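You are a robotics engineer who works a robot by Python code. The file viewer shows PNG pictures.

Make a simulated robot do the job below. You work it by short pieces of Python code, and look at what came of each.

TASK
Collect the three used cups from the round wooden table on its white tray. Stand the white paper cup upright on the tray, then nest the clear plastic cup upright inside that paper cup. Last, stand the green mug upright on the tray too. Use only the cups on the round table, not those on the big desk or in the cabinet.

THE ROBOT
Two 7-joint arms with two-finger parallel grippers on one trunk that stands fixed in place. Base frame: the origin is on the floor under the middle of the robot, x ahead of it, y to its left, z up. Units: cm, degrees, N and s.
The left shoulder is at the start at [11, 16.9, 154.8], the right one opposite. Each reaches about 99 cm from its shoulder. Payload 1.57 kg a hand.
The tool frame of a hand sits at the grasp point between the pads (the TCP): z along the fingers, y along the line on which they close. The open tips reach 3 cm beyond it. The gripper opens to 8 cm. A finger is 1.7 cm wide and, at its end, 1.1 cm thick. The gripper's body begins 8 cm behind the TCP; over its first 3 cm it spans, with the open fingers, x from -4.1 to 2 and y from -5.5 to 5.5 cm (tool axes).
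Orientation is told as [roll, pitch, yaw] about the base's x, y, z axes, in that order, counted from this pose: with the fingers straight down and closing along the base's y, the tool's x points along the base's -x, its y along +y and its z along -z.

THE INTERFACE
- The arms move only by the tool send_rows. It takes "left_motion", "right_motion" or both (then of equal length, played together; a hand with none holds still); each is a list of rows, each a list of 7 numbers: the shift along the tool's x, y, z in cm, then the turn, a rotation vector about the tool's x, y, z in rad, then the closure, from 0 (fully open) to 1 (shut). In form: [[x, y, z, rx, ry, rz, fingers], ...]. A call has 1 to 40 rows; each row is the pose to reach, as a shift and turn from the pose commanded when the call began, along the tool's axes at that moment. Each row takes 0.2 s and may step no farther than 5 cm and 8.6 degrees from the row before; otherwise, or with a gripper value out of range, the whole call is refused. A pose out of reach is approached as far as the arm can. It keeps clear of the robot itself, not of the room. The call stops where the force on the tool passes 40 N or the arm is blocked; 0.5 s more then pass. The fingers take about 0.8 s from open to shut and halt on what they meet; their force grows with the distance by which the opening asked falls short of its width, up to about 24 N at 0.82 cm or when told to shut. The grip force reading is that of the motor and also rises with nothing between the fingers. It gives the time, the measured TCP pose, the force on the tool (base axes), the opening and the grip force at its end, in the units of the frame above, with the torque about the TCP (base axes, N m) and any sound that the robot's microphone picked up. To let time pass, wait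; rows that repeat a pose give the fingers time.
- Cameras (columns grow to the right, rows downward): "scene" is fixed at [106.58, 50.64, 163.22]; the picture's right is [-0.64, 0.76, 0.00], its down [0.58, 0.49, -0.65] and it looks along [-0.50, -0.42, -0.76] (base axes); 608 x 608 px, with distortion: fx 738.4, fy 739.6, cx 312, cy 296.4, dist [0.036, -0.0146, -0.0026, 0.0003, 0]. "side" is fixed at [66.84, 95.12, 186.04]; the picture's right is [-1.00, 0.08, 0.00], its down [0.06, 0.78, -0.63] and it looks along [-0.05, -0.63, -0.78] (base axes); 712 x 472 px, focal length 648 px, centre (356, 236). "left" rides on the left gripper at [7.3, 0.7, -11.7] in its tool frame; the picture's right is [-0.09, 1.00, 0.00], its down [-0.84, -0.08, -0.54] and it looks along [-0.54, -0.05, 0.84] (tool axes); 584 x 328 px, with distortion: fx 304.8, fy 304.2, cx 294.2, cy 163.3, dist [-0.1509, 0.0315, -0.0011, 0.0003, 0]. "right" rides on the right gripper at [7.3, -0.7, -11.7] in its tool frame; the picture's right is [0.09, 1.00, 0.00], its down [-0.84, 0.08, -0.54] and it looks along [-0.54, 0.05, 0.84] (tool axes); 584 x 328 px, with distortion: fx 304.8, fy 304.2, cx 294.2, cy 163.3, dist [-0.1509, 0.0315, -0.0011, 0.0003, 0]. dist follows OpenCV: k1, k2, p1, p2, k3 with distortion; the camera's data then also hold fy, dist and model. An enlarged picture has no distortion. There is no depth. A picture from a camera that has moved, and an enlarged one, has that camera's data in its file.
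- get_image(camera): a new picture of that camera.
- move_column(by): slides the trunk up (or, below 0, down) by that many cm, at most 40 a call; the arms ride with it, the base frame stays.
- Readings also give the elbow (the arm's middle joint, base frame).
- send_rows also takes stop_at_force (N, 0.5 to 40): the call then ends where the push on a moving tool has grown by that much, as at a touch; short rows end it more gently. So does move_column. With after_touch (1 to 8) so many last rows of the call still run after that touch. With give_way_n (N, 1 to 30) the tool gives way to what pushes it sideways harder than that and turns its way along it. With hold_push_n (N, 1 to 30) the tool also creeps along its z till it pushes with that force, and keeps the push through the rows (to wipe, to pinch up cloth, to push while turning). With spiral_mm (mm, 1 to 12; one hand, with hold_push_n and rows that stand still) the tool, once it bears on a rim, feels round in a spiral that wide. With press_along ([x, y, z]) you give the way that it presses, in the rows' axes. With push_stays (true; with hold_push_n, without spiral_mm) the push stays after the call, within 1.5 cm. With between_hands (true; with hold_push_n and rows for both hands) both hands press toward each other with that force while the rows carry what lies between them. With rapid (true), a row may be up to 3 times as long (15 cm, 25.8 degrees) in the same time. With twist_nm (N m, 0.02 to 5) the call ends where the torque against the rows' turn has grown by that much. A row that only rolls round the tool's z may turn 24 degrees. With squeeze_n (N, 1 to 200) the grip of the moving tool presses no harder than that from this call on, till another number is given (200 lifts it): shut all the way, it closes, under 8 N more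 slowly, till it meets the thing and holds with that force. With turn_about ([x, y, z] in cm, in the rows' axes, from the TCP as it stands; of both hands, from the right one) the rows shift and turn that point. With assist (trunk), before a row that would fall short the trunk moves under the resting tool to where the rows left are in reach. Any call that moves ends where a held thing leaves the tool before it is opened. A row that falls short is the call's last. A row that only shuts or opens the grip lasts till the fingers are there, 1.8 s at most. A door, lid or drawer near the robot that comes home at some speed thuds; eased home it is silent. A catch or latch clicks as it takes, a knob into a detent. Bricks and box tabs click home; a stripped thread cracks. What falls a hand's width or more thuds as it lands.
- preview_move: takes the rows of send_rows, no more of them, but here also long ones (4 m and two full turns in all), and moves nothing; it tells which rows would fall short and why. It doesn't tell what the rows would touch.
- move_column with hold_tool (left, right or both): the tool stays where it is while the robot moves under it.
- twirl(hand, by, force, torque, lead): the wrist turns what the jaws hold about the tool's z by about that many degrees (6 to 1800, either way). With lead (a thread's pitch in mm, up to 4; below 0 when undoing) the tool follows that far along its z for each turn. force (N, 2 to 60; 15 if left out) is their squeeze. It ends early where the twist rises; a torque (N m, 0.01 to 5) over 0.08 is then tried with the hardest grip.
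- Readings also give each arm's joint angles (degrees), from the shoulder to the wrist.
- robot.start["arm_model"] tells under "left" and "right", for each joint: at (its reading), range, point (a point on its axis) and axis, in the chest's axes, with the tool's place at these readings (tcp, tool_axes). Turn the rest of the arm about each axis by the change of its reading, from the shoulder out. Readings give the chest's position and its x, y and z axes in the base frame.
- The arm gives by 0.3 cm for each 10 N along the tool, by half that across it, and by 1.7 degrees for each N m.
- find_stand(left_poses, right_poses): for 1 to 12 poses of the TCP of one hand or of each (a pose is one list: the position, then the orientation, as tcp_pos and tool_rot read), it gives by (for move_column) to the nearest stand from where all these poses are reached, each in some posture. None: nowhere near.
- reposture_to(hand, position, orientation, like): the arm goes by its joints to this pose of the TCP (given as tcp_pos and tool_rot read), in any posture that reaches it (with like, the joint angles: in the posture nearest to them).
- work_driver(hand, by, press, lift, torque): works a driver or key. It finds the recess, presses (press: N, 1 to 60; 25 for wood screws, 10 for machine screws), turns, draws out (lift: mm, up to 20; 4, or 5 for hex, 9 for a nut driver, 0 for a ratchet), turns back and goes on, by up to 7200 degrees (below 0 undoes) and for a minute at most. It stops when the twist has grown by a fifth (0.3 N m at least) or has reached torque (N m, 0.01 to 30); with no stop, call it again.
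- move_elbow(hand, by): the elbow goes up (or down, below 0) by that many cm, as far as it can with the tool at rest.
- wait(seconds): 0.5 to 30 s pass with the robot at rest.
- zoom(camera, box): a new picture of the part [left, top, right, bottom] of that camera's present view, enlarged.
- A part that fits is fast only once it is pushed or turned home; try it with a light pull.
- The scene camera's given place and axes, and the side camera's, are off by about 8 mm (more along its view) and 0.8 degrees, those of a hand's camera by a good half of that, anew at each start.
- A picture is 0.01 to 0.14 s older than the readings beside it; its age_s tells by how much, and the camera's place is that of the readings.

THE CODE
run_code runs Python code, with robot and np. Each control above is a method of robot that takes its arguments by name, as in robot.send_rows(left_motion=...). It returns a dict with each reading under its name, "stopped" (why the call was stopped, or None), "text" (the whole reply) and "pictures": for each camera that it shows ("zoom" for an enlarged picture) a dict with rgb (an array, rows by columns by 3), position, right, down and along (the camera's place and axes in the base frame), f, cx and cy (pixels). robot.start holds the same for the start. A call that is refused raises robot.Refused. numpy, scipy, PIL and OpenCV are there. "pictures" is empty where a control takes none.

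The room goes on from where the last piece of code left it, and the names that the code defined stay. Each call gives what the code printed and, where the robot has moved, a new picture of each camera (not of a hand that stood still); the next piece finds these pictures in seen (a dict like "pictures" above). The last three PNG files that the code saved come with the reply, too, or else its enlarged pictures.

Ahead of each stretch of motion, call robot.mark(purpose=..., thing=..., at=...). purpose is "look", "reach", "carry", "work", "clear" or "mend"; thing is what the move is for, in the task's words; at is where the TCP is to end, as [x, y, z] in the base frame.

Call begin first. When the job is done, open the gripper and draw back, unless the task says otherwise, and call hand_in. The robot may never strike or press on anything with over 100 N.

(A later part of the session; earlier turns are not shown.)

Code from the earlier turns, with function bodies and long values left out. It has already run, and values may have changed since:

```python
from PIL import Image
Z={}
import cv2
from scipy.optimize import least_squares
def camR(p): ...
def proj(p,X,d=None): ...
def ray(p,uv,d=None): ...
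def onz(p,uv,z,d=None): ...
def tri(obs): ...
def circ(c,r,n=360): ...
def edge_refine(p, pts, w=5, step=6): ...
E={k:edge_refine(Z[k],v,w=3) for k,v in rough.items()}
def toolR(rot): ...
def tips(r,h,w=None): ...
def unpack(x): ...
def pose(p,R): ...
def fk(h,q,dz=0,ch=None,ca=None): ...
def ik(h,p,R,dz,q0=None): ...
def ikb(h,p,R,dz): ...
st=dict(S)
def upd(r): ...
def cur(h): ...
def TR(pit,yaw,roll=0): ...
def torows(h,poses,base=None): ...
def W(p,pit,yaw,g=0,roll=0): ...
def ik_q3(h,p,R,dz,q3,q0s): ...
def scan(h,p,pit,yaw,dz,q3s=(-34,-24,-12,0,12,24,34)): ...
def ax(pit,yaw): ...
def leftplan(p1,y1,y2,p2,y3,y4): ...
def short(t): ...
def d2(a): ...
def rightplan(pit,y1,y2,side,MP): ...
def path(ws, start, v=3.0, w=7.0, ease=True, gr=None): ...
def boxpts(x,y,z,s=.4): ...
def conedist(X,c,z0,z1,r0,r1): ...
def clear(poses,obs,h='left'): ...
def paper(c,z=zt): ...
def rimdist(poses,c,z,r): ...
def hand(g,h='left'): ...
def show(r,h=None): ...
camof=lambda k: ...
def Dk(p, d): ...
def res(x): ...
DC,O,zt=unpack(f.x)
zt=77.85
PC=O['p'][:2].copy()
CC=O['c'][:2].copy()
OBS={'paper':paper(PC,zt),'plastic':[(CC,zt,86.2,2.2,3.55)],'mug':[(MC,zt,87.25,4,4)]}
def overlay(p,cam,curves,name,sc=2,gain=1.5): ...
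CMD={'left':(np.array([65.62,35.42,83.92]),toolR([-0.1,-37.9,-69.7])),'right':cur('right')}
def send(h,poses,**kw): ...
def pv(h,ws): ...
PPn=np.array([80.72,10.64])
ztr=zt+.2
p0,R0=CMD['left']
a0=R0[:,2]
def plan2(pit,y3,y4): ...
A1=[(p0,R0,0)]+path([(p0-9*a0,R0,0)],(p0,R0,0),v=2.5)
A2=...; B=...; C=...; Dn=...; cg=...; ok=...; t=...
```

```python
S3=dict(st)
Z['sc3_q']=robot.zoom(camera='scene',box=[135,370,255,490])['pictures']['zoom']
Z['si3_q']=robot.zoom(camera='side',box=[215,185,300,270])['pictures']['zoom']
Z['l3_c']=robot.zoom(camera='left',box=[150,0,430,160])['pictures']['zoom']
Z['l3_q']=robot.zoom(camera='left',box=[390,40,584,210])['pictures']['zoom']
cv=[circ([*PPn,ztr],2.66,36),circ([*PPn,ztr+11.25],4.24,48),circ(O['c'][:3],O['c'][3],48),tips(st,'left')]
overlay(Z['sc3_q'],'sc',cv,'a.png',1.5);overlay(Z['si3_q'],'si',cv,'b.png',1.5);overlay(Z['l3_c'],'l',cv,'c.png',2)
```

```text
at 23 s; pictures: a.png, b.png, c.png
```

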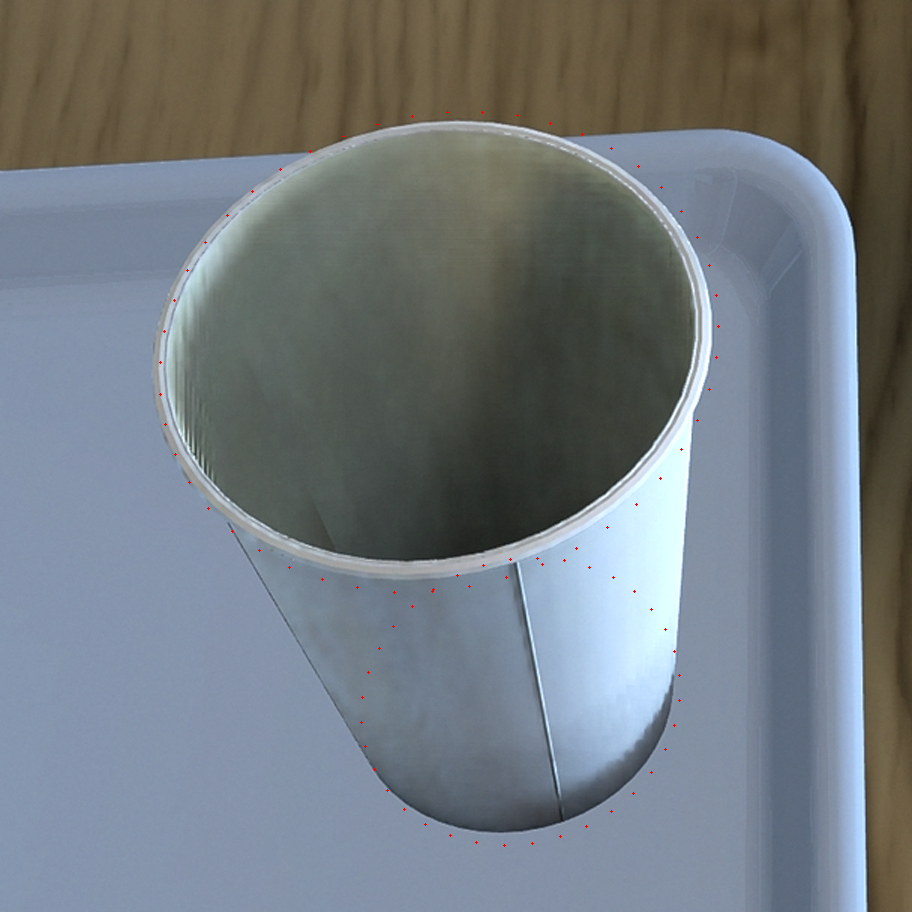

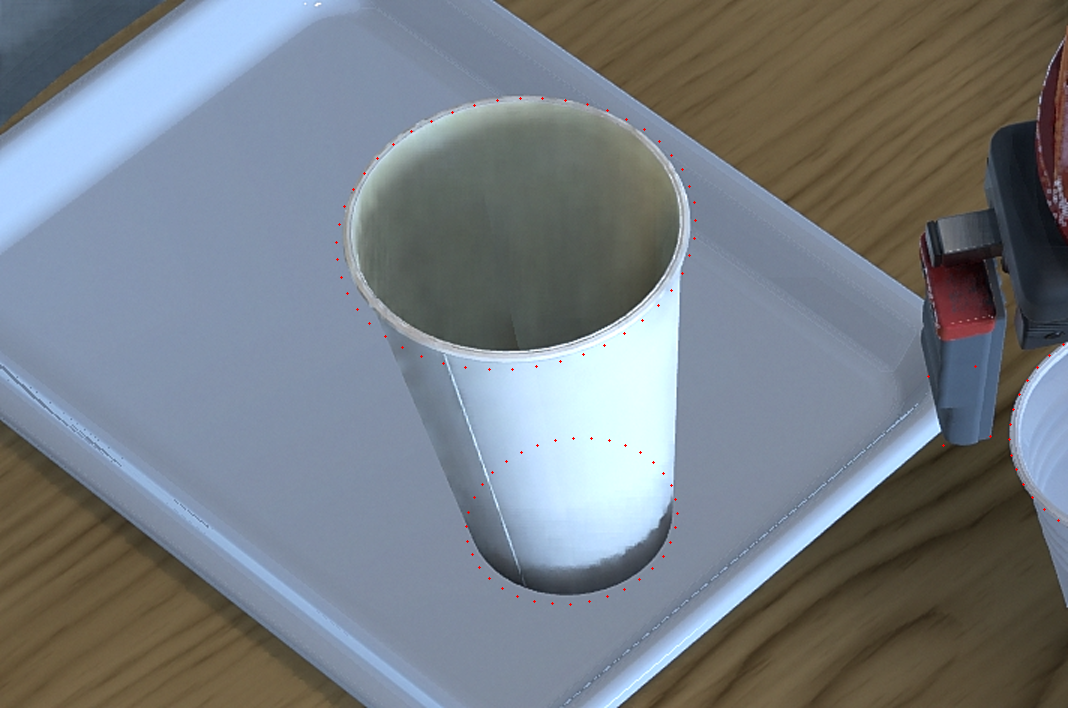

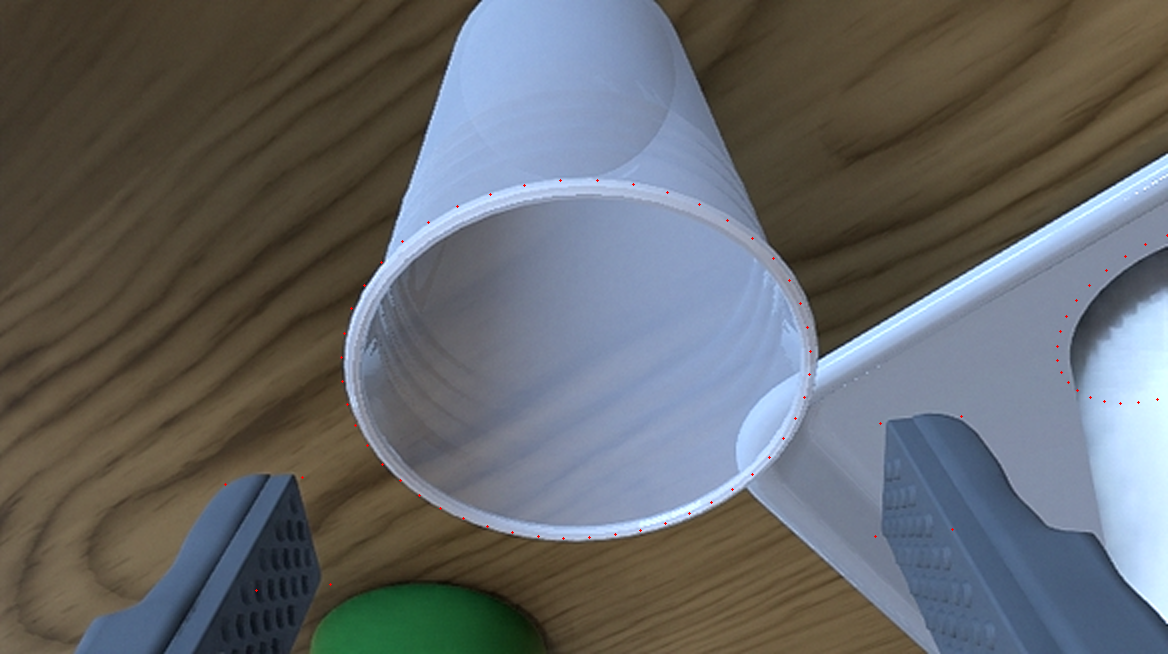

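```python
E3={'sc3_q':edge_refine(Z['sc3_q'],np.array([(153,370),(457,121),(712,322),(410,578),(250,180),(640,178),(620,515),(210,503)])/1.5,w=3),
    'si3_q':edge_refine(Z['si3_q'],np.array([(343,236),(525,96),(691,222),(510,361),(398,137),(645,134),(638,320),(388,325)])/1.5,w=3)}
def fitrim(EE,x0):
    def r(x):
        o=[]
        for k,e in EE.items():
            P=onz(Z[k],e[:,:2],x[2],Dk(Z[k],DC[camof(k)]))[:,:2]-x[:2]
            a=np.arctan2(P[:,1],P[:,0]); o+=list(np.linalg.norm(P,axis=1)-(x[3]+x[4]*np.cos(2*a)+x[5]*np.sin(2*a)))
        return np.array(o)
    s=least_squares(r,x0,loss='soft_l1',f_scale=.05); return s.x,np.std(s.fun)
QR,sdq=fitrim(E3,[*PPn,89.3,4.2,0,0]); print(QR,sdq)
print('before',fitrim({k:E[k] for k in('sc_p','si_p')},[*PC,89.1,4.2,0,0]))
pit,y3,y4=ok; c=ax(pit,y3)
cg=np.r_[CC+[.03,0]+.25*d2(y3),85.48]-3*c
B=path([W(cg,pit,y3)],(*CMD['left'],0),v=1.2)
gC=1-6.7/8
robot.mark(purpose='reach',thing='clear plastic cup',at=[float(x) for x in cg.round(1)])
r=send('left',B+[W(cg,pit,y3,gC)],squeeze_n=1.2)
```

```text
[80.727 10.509 89.298  4.127 -0.056 -0.09 ] 0.060228842609398224
before (array([65.891, 34.623, 89.11 ,  4.245, -0.006,  0.   ]), np.float64(0.0277396532147919))
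stopped: None t 25.4
left {'tcp_pos': [65.79, 16.5, 88.02], 'tool_rot': [-0.1, -24.2, -80.1], 'wrist_force': [-0.2, -0.1, 0.8], 'ft_torque': [0.03, -0.03, 0.01], 'grip_width': 6.78, 'finger_force': 0.8, 'joint angles': [65.3, 30.5, -35.5, 0.5, 24.8, -28.7, -74.7], 'elbow': [44.44, 30.1, 113.9]}
  > left joints allow a turn about the tool's z of: [90.0, -250.0]
  > trunk travel left (down, up): [-60.8, 28.2]
  > chest position: [0.37, 0.17, 120.88]
  > chest axes: [[1.0, 0.0, -0.0035], [0.0, 1.0, -0.0006], [0.0035, 0.0006, 1.0]]
aim [65.67 16.36 88.22]
at 25 s; pictures: scene, left, side
```

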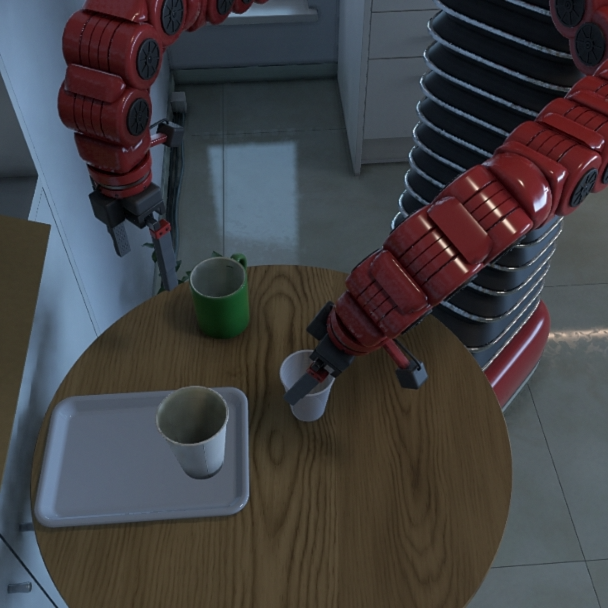

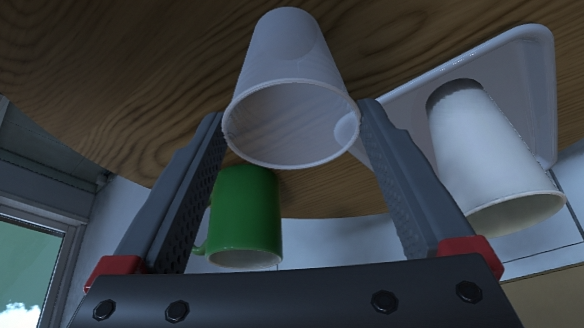

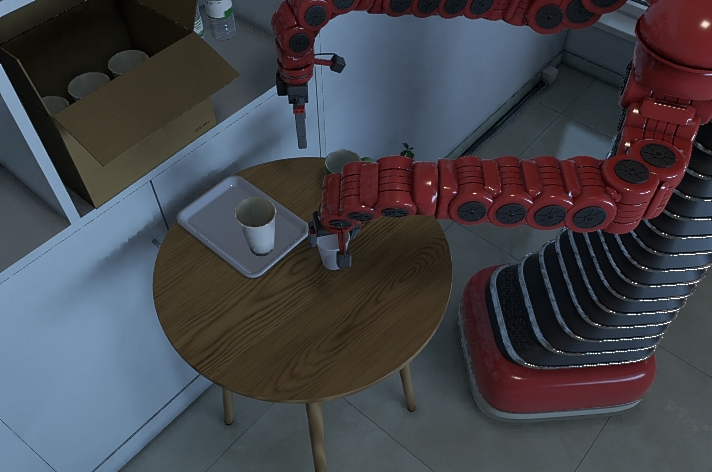

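```python
S4=dict(st)
Z['l4_c']=robot.zoom(camera='left',box=[150,0,430,190])['pictures']['zoom']
Z['sc4_c']=robot.zoom(camera='scene',box=[255,330,360,435])['pictures']['zoom']
Z['sc4_q']=robot.zoom(camera='scene',box=[135,370,255,490])['pictures']['zoom']
cv=[circ(O['c'][:3],O['c'][3],48),circ([*CC,zt],2.18,36),tips(st,'left')]
overlay(Z['l4_c'],'l',cv,'c.png',2);overlay(Z['sc4_c'],'sc',cv,'a.png',1.5)
e4=edge_refine(Z['sc4_q'],np.array([(153,370),(457,121),(712,322),(410,578),(250,180),(640,178),(620,515),(210,503)])/1.5,w=4)
print(cv2.fitEllipse(e4[:,:2].astype(np.float32)),cv2.fitEllipse(E3['sc3_q'][:,:2].astype(np.float32)))
```

```text
((289.6075439453125, 232.1049041748047), (302.70745849609375, 372.26934814453125), 80.66510009765625) ((289.1544189453125, 232.67759704589844), (303.14703369140625, 375.12725830078125), 80.91690063476562)
at 25 s; pictures: c.png, a.png
```

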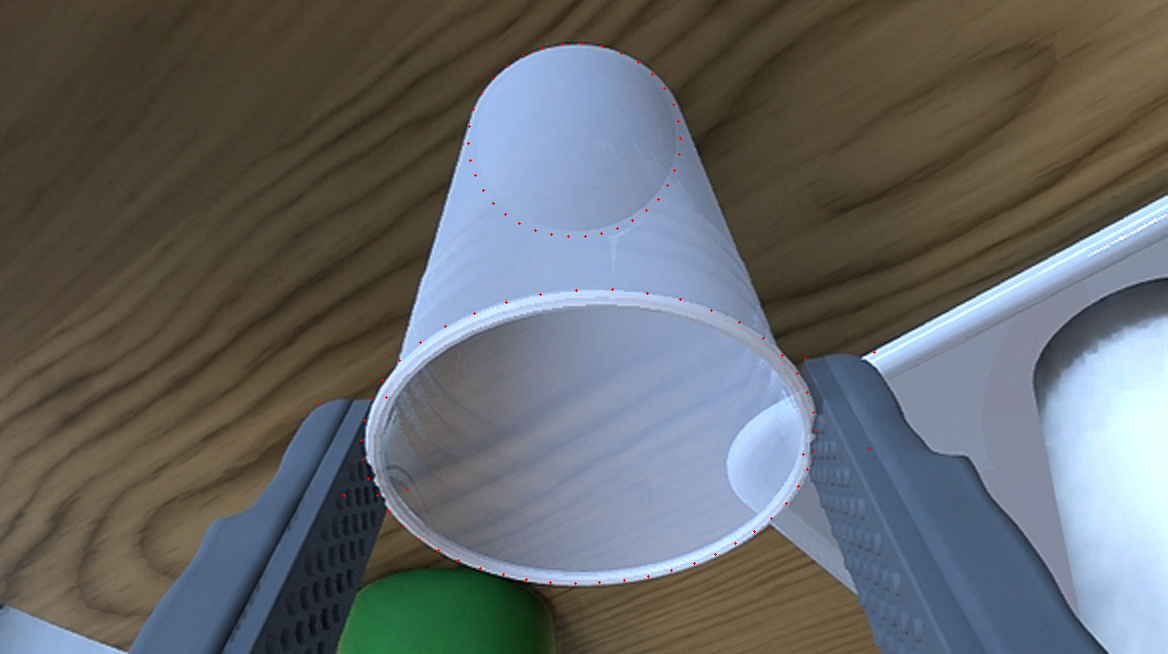

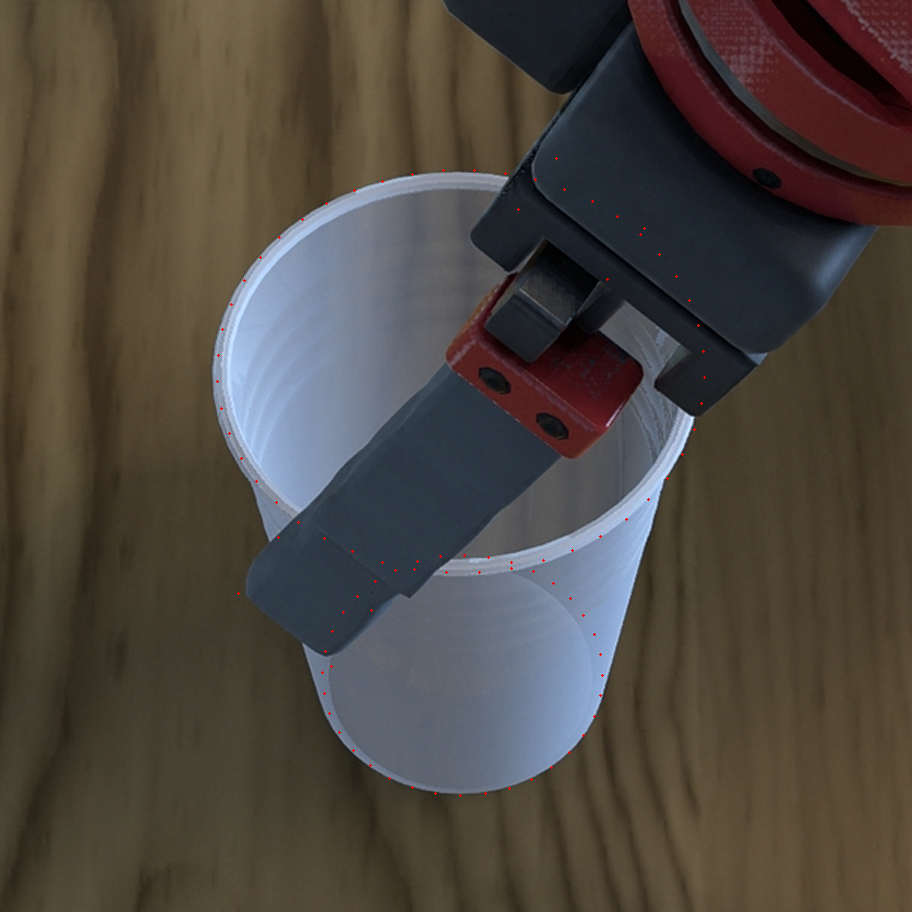

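```python
g=robot.get_image(camera='left'); print(g['text'][:600])
p4,R4=cur('left'); rim_in=R4.T@(np.r_[CC+[.1,0],86.2]-p4); print(rim_in)
QC=QR[:2].copy(); zq=QR[2]
off=CMD['left'][0]-p4; print(off)
def plan3(y4):
    Rn=TR(pit,y4); top=np.r_[QC,zq+8.35+1.3]-Rn@rim_in
    c0=CMD['left'][0]
    C=path([W(c0+[.6,-.15,4],pit,y3+2,gC),W(c0+[5.5,-2,12.3],pit,(y3+y4)/2-3,gC),W(top,pit,y4,gC)],(*CMD['left'],gC),v=2.6,w=6)
    Dn=path([W(top-[0,0,8.3],pit,y4,gC)],C[-1],v=1.8)
    m=99
    for p,R,_ in C:
        rc=p+R@rim_in; X=np.vstack([circ(rc-[0,0,8.35*(1-s)],2.18+s*1.37,36) for s in np.linspace(0,1,12)])
        m=min(m,conedist(X,QC,ztr,zq,2.9,4.24).min())
    return C,Dn,top,m
for y4 in (-40,-35):
    C,Dn,top,m=plan3(y4); print(y4,len(C),len(Dn),top,m,short(pv('left',C+Dn)),clear(C+Dn,{'mug':OBS['mug']}))
```

```text
taken
[-0.254 -0.067  2.109]
[-0.12  -0.136  0.201]
-40 12 7 [ 79.935  11.261 100.772] 1.2334904357602152 OK {}
-35 12 7 [ 79.873  11.19  100.772] 1.2004475961022938 OK {}
at 25 s; pictures: scene, side
```

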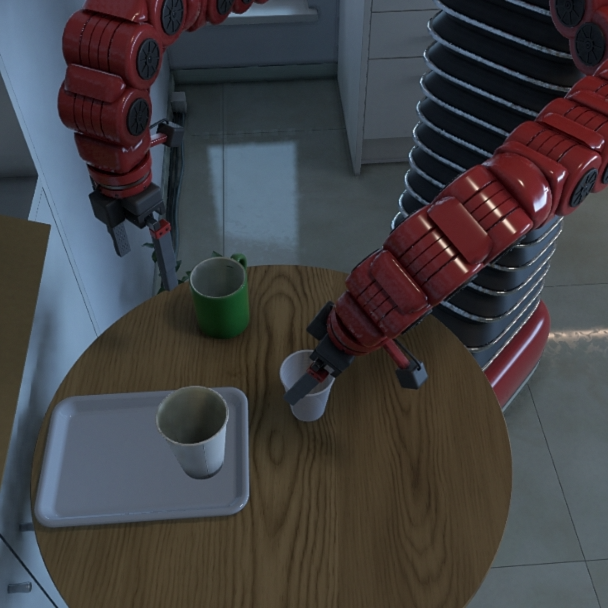

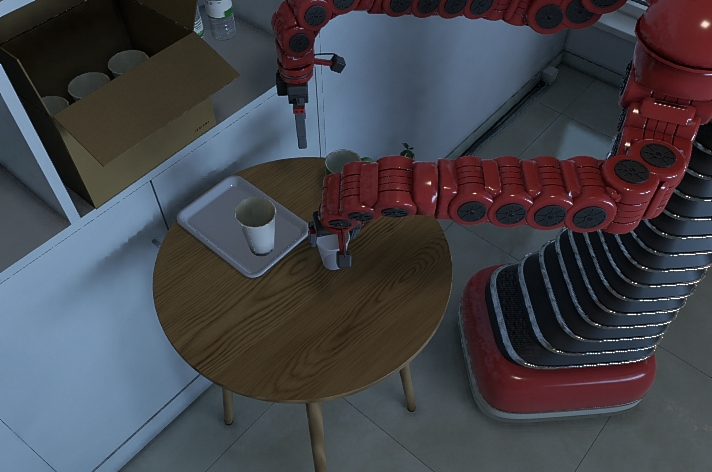

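```python
y4=-38; Rn=TR(pit,y4); top=np.r_[QC,zq+8.35+1.6]-Rn@rim_in; c0=CMD['left'][0]
C=path([W(c0+[.6,-.15,4],pit,y3+2,gC),W(c0+[5.5,-2,12.5],pit,(y3+y4)/2-3,gC),W(top,pit,y4,gC)],(*CMD['left'],gC),v=2.4,w=6)
t=short(pv('left',C)); print(t)
if t=='OK':
    robot.mark(purpose='carry',thing='clear plastic cup',at=[float(x) for x in (top-[0,0,8.4]).round(1)])
    r=send('left',C)
```

```text
OK
stopped: stopped in row 11 (left hand): the held thing left the tool; the commanded pose is now the measured one t 27.9
left {'tcp_pos': [73.5, 13.75, 100.87], 'tool_rot': [-0.4, -24.4, -55.0], 'wrist_force': [-0.2, 0.5, 0.0], 'ft_torque': [0.01, -0.01, 0.01], 'grip_width': 6.72, 'finger_force': 0.0, 'joint angles': [46.8, 36.3, -26.1, 1.4, 33.0, -29.8, -44.1], 'elbow': [48.53, 26.4, 122.63]}
  > left joints allow a turn about the tool's z of: [130.0, -220.0]
  > trunk travel left (down, up): [-59.8, 29.2]
  > chest position: [0.46, 0.17, 119.96]
  > chest axes: [[1.0, -0.0005, -0.0031], [0.0005, 1.0, -0.0017], [0.0031, 0.0017, 1.0]]
  > stopped in row 11 (left hand): the held thing left the tool; the commanded pose is now the measured one
aim [ 79.91  11.23 101.07]
at 28 s; pictures: scene, left, side
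```

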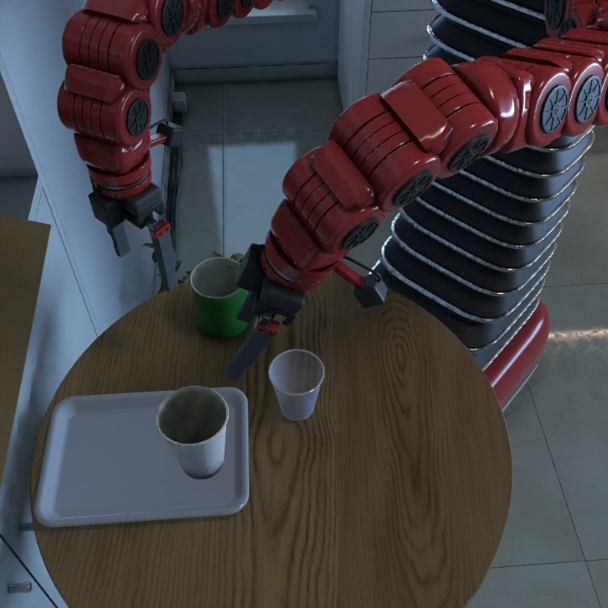

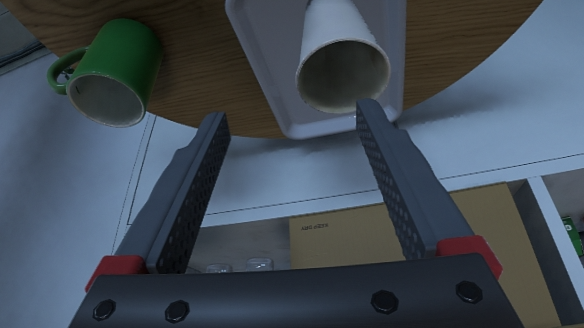

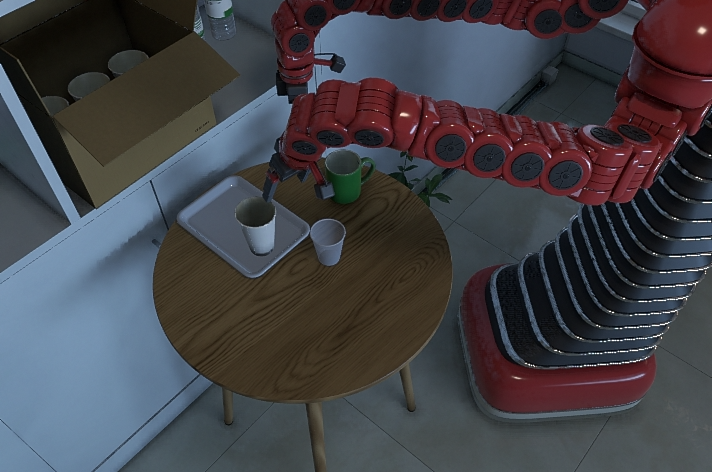

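```python
Z['sc5_c']=robot.zoom(camera='scene',box=[245,330,350,435])['pictures']['zoom']
Z['si5_c']=robot.zoom(camera='side',box=[288,202,368,282])['pictures']['zoom']
Z['r5_c']=robot.zoom(camera='right',box=[470,0,584,120])['pictures']['zoom']
```

```text
at 28 s; pictures: 155_zoom.png, 156_zoom.png, 157_zoom.png
```

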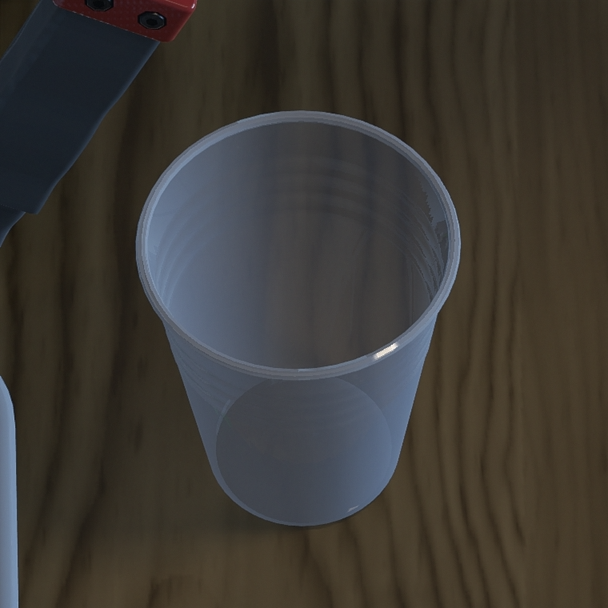

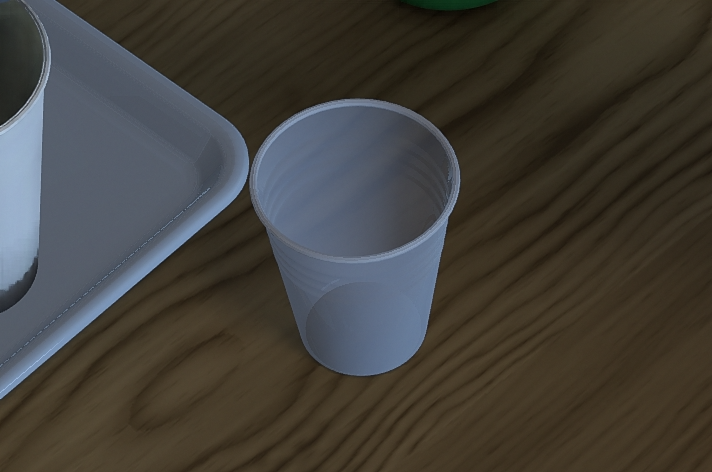

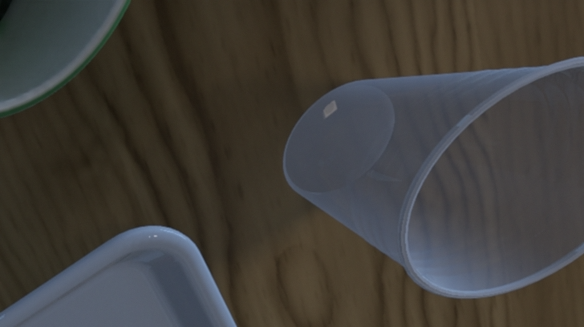

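```python
E5={'sc5_c':edge_refine(Z['sc5_c'],[(136,246),(302,111),(461,244),(298,380),(184,152),(414,148),(412,340),(183,342)],w=3),
    'si5_c':edge_refine(Z['si5_c'],[(249,181),(355,99),(460,181),(355,263),(280,123),(429,123),(429,239),(280,239)],w=3)}
n5,s5=fitrim(E5,[66.6,14.4,86.2,3.55,0,0]); o5,so=fitrim({k:E[k] for k in('sc_c','si_c')},[*CC,86.2,3.55,0,0])
print(n5,s5,o5,so)
```

```text
[66.704 14.244 86.172  3.559 -0.    -0.   ] 0.025599779768476723 [65.808 15.389 86.183  3.554 -0.006 -0.001] 0.025265562669487443
at 28 s; pictures: none, as the robot has not moved
```

```python
CC2=np.array([66.76,14.26]); OBS['plastic']=[(CC2,zt,86.2,2.2,3.55)]; OBS['paper']=paper(QC,ztr)
y3=-78; Rg=TR(pit,y3); want=np.array([-.05,0,1.75])
cg=np.r_[CC2,86.2]-Rg@want
gC=1-6.0/8
g0=1-6.7/8
A=path([W(cg+[1.2,-.1,7],pit,y3+5,0),W(cg+[0,0,3],pit,y3,0)],(*CMD['left'],0),v=2.8)
A=path([W(cg+[1.2,-.1,7],pit,y3+5,0),W(cg+[0,0,3],pit,y3,0),W(cg,pit,y3,0)],(*CMD['left'],0),v=2.0,w=5)
top=np.r_[QC,zq+8.35+1.6]-Rn@want
C=path([W(cg+[.3,-.1,4],pit,y3+2,gC),W(cg+[4.6,-1.5,12.5],pit,(y3+y4)/2-3,gC),W(top,pit,y4,gC)],(cg,Rg,gC),v=2.0,w=5)
t=short(pv('left',A+C)); print(t,len(A),len(C),clear(A,OBS))
for p,R,g in A: print((p-cg).round(2),end=' ')
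if t=='OK':
    robot.mark(purpose='mend',thing='clear plastic cup',at=[float(x) for x in cg.round(1)])
    r=send('left',A+[W(cg,pit,y3,0),W(cg,pit,y3,gC)][1:],squeeze_n=1.8)
```

```text
OK 10 14 {'f-paper': (5.23, 5), 'f-plastic': (0.45, 9)}
[ 6.25 -1.1  12.68] [ 5.01 -0.83 11.77] [ 3.59 -0.52 10.46] [ 2.35 -0.27  8.96] [ 1.34 -0.12  7.29] [ 0.55 -0.04  5.5 ] [ 0.04 -0.    3.62] [0.   0.   1.66] [0.   0.   0.49] [0. 0. 0.] stopped: None t 32.9
left {'tcp_pos': [66.42, 15.04, 87.65], 'tool_rot': [-0.2, -23.9, -78.6], 'wrist_force': [0.3, 0.0, -0.5], 'ft_torque': [-0.01, 0.0, 0.03], 'grip_width': 6.52, 'finger_force': 2.8, 'joint angles': [63.3, 29.8, -35.2, 1.5, 22.1, -29.3, -70.7], 'elbow': [44.69, 28.85, 112.34]}
  > left joints allow a turn about the tool's z of: [100.0, -250.0]
  > trunk travel left (down, up): [-59.8, 29.2]
  > chest position: [0.44, 0.09, 119.85]
  > chest axes: [[1.0, 0.0, -0.0034], [0.0, 1.0, -0.0006], [0.0034, 0.0006, 1.0]]
aim [66.6  15.   87.78]
at 33 s; pictures: scene, left, side
```

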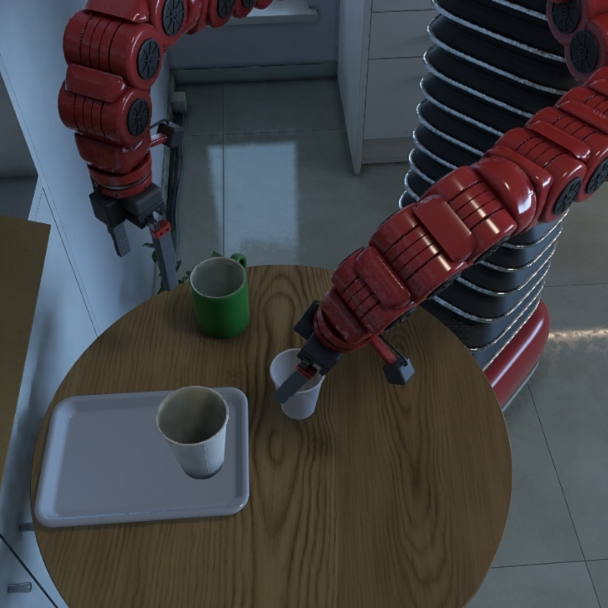

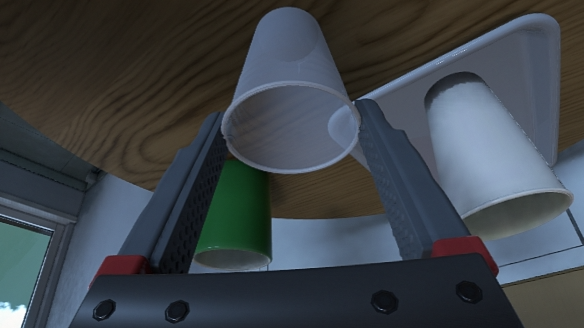

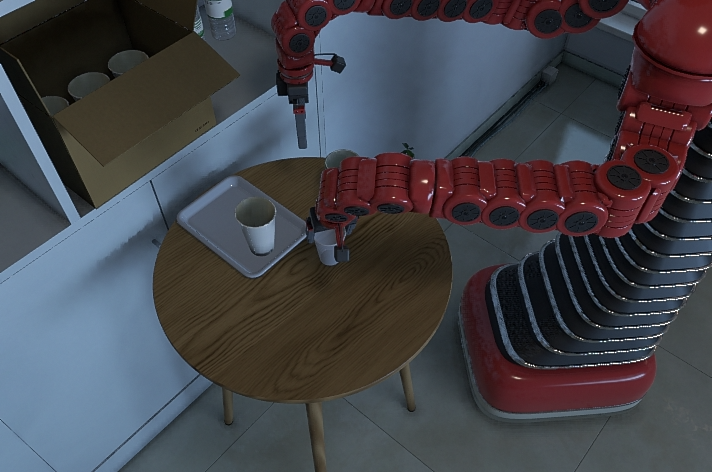

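```python
S6=dict(st)
Z['l6_c']=robot.zoom(camera='left',box=[150,0,430,190])['pictures']['zoom']
Z['sc6_c']=robot.zoom(camera='scene',box=[245,330,350,435])['pictures']['zoom']
cv=[circ([66.7,14.26,86.2],3.55,48),circ([66.7,14.26,zt],2.18,36),tips(st,'left')]
overlay(Z['l6_c'],'l',cv,'c.png',2);overlay(Z['sc6_c'],'sc',cv,'a.png',1.5)
p6,R6=cur('left'); print(R6.T@(np.array([66.7,14.26,86.2])-p6))
```

```text
[-0.162  0.126  1.657]
at 33 s; pictures: c.png, a.png
```

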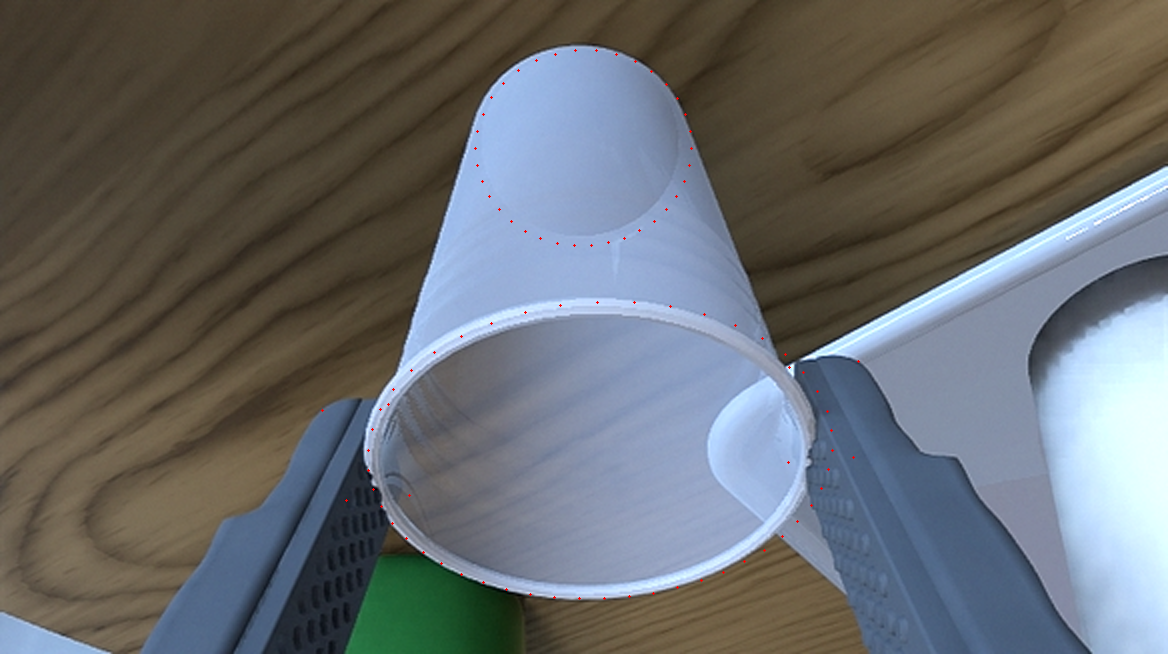

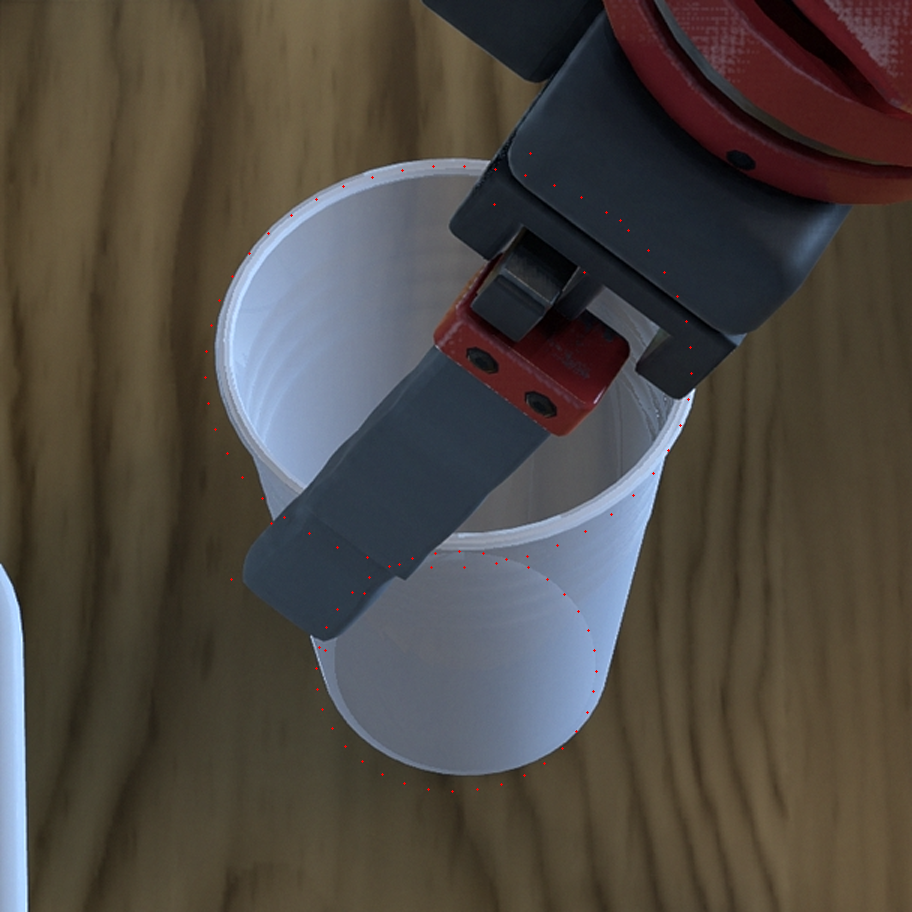

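```python
gC=1-5.5/8
c0,Rc=CMD['left']
L1=path([(c0+[.1,0,3],Rc,gC)],(c0,Rc,gC),v=1.5)
robot.mark(purpose='carry',thing='clear plastic cup',at=[float(x) for x in (top-[0,0,8.2]).round(1)])
r=send('left',L1)
Z['l7_c']=robot.zoom(camera='left',box=[150,0,430,190])['pictures']['zoom']
Image.fromarray(np.clip(np.vstack([Z['l6_c']['rgb'],Z['l7_c']['rgb']]).astype(float)*1.5,0,255).astype(np.uint8)).resize((876,981)).save('c.png')
```

```text
stopped: None t 34.4
left {'tcp_pos': [66.73, 14.84, 90.76], 'tool_rot': [-0.5, -24.0, -78.4], 'wrist_force': [-0.7, 0.2, 0.4], 'ft_torque': [0.01, -0.01, -0.01], 'grip_width': 6.51, 'finger_force': 2.8, 'joint angles': [61.0, 29.3, -33.8, 4.3, 21.1, -32.8, -67.5], 'elbow': [45.51, 28.81, 112.73]}
  > left joints allow a turn about the tool's z of: [100.0, -250.0]
  > trunk travel left (down, up): [-59.8, 29.2]
  > chest position: [0.4, 0.02, 118.9]
  > chest axes: [[1.0, 0.0, -0.0035], [0.0, 1.0, -0.0005], [0.0035, 0.0005, 1.0]]
aim [66.7  15.   90.78]
at 34 s; pictures: scene, left, side, c.png
```

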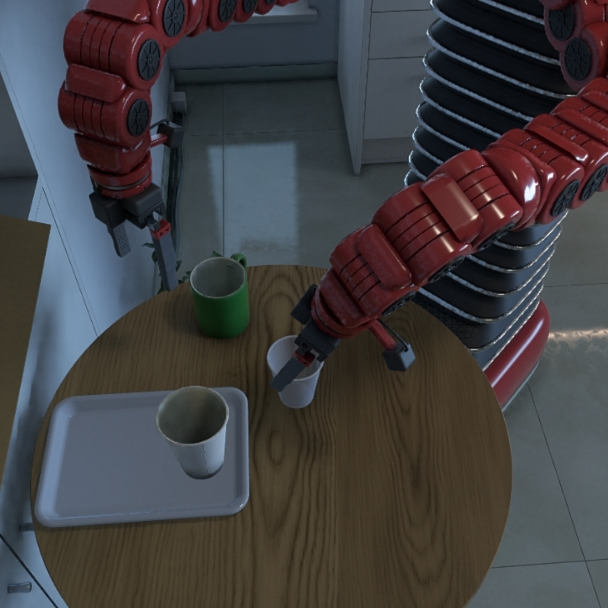

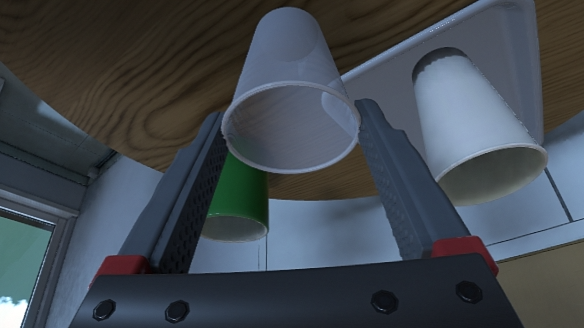

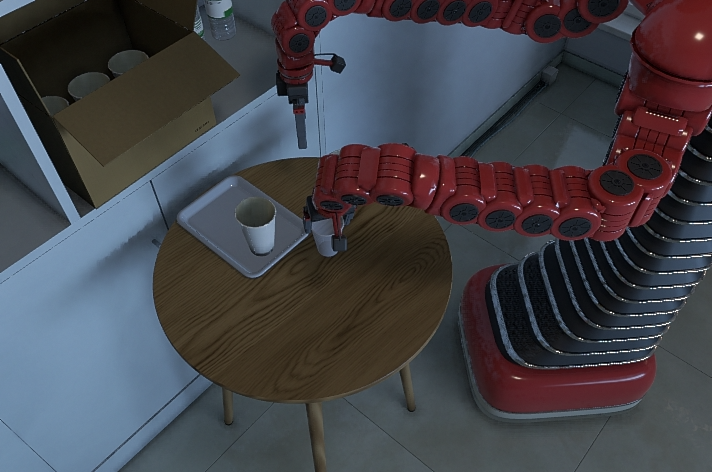

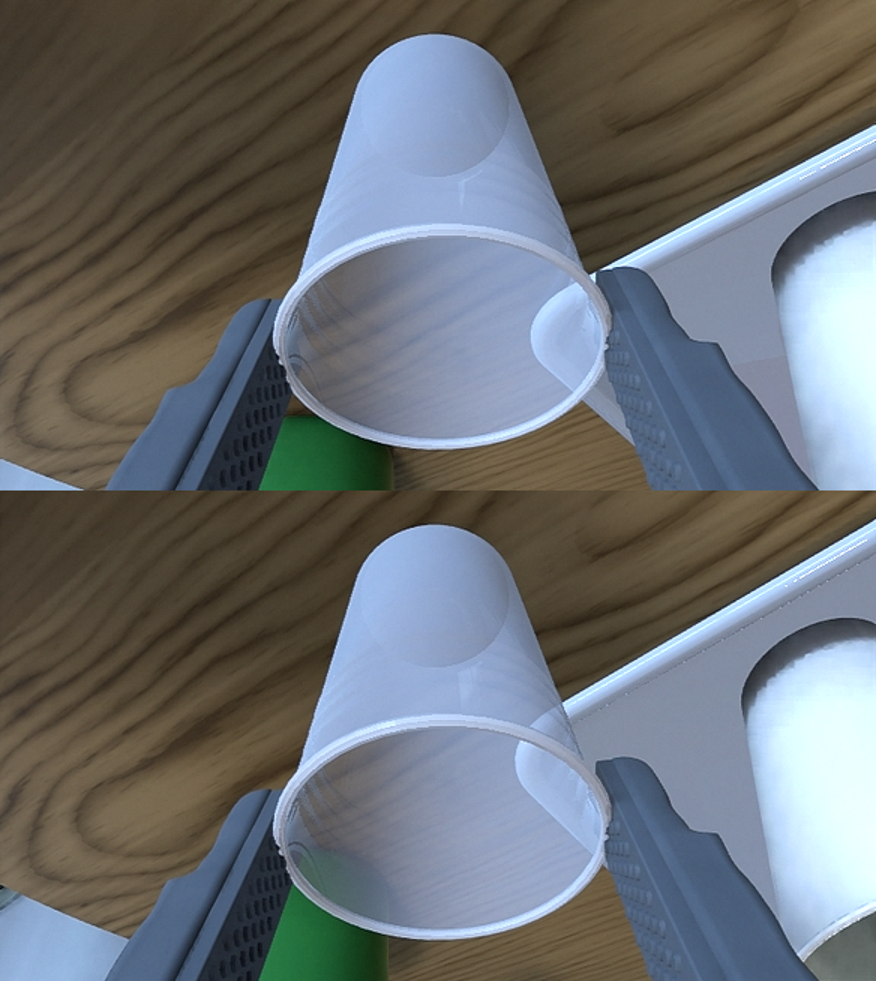

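```python
rim_in=np.array([-.12,0,1.66]); c0,Rc=CMD['left']
top=np.r_[QC,zq+8.35+1.5]-Rn@rim_in
C=path([W(c0+[1.2,-.4,4.5],pit,y3+6,gC),W(c0+[5,-1.5,9.6],pit,(y3+y4)/2,gC),W(top+[-1.2,.35,.1],pit,y4-2,gC),W(top+[0,0,-1.2],pit,y4,gC),W(top+[0,0,-5.6],pit,y4,gC)],(c0,Rc,gC),v=1.8,w=5)
def cupclear(C):
    o=[]
    for p,R,_ in C:
        rc=p+R@rim_in; X=np.vstack([circ(rc-[0,0,8.35*(1-s)],2.18+s*1.22,48) for s in np.linspace(0,1,24)])
        o.append(round(float(np.hypot(np.linalg.norm(X[:,:2]-QC,axis=1)-4.0,X[:,2]-(zq-.1)).min()-.2),1))
    return o
fin=W(top+[0,0,-7.9],pit,y4,gC)
t=short(pv('left',C+[fin])); print(t,len(C),cupclear(C))
if t=='OK' and min(cupclear(C))>.7:
    robot.mark(purpose='carry',thing='clear plastic cup',at=[float(x) for x in fin[0].round(1)])
    r=send('left',C)
```

```text
OK 17 [6.7, 6.6, 6.3, 5.8, 5.3, 4.6, 3.6, 2.3, 1.4, 1.4, 1.5, 1.5, 1.7, 1.5, 1.2, 1.1, 1.0]
stopped: None t 38.4
left {'tcp_pos': [80.19, 10.86, 95.01], 'tool_rot': [-0.3, -23.7, -38.3], 'wrist_force': [0.1, 0.1, -0.4], 'ft_torque': [0.0, 0.01, -0.03], 'grip_width': 6.51, 'finger_force': 3.1, 'joint angles': [13.5, 30.8, -8.2, 4.9, 14.5, -30.8, -32.3], 'elbow': [52.83, 19.53, 114.96]}
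  > left joints allow a turn about the tool's z of: [140.0, -210.0]
  > trunk travel left (down, up): [-58.8, 30.2]
  > chest position: [0.43, 0.05, 118.13]
  > chest axes: [[1.0, 0.0, -0.0038], [0.0, 1.0, -0.0002], [0.0038, 0.0002, 1.0]]
aim [80.11 10.99 95.02]
at 38 s; pictures: scene, left, side
```

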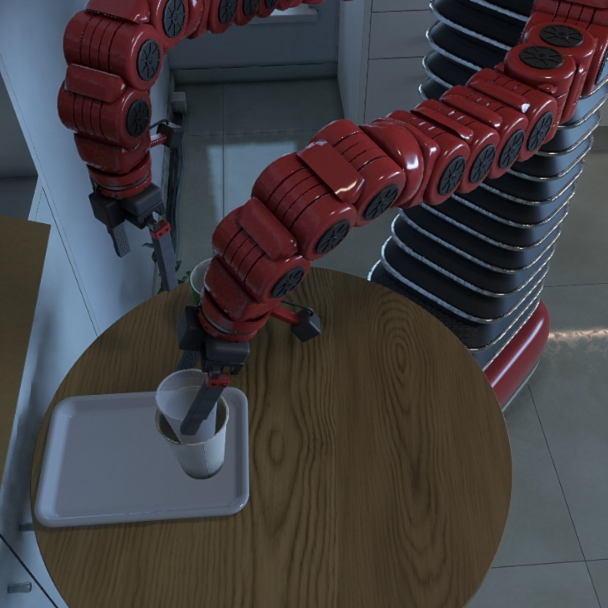

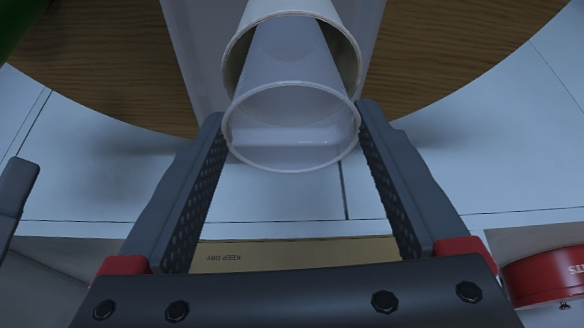

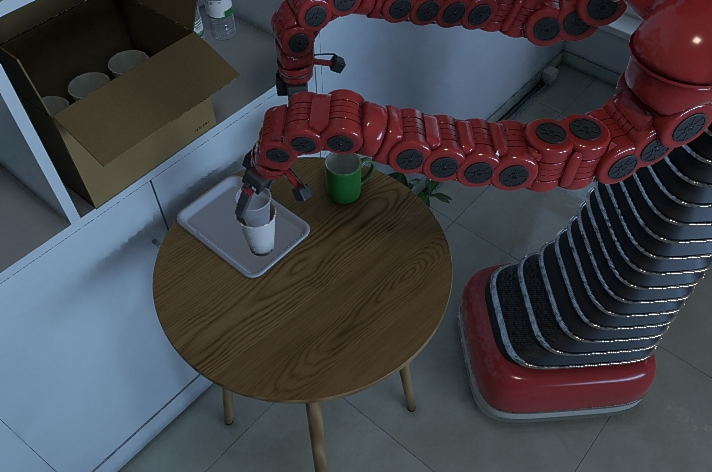

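```python
p,R=cur('left'); rc=p+R@rim_in; print(rc,QC,zq,tips(st,'left')[:,2].min())
Z['l8']=robot.zoom(camera='left',box=[150,0,430,190])['pictures']['zoom']
Z['sc8']=robot.zoom(camera='scene',box=[135,360,255,480])['pictures']['zoom']
Z['si8']=robot.zoom(camera='side',box=[215,175,300,260])['pictures']['zoom']
cv=[circ(rc,3.5,48),circ([*QC,zq],4.13,60),tips(st,'left')]
overlay(Z['l8'],'l',cv,'c.png',2);overlay(Z['sc8'],'sc',cv,'a.png',1.5);overlay(Z['si8'],'si',cv,'b.png',1.5)
```

```text
[80.794 10.372 93.538] [80.727 10.509] 89.29781033920172 91.90051475641225
at 38 s; pictures: c.png, a.png, b.png
```

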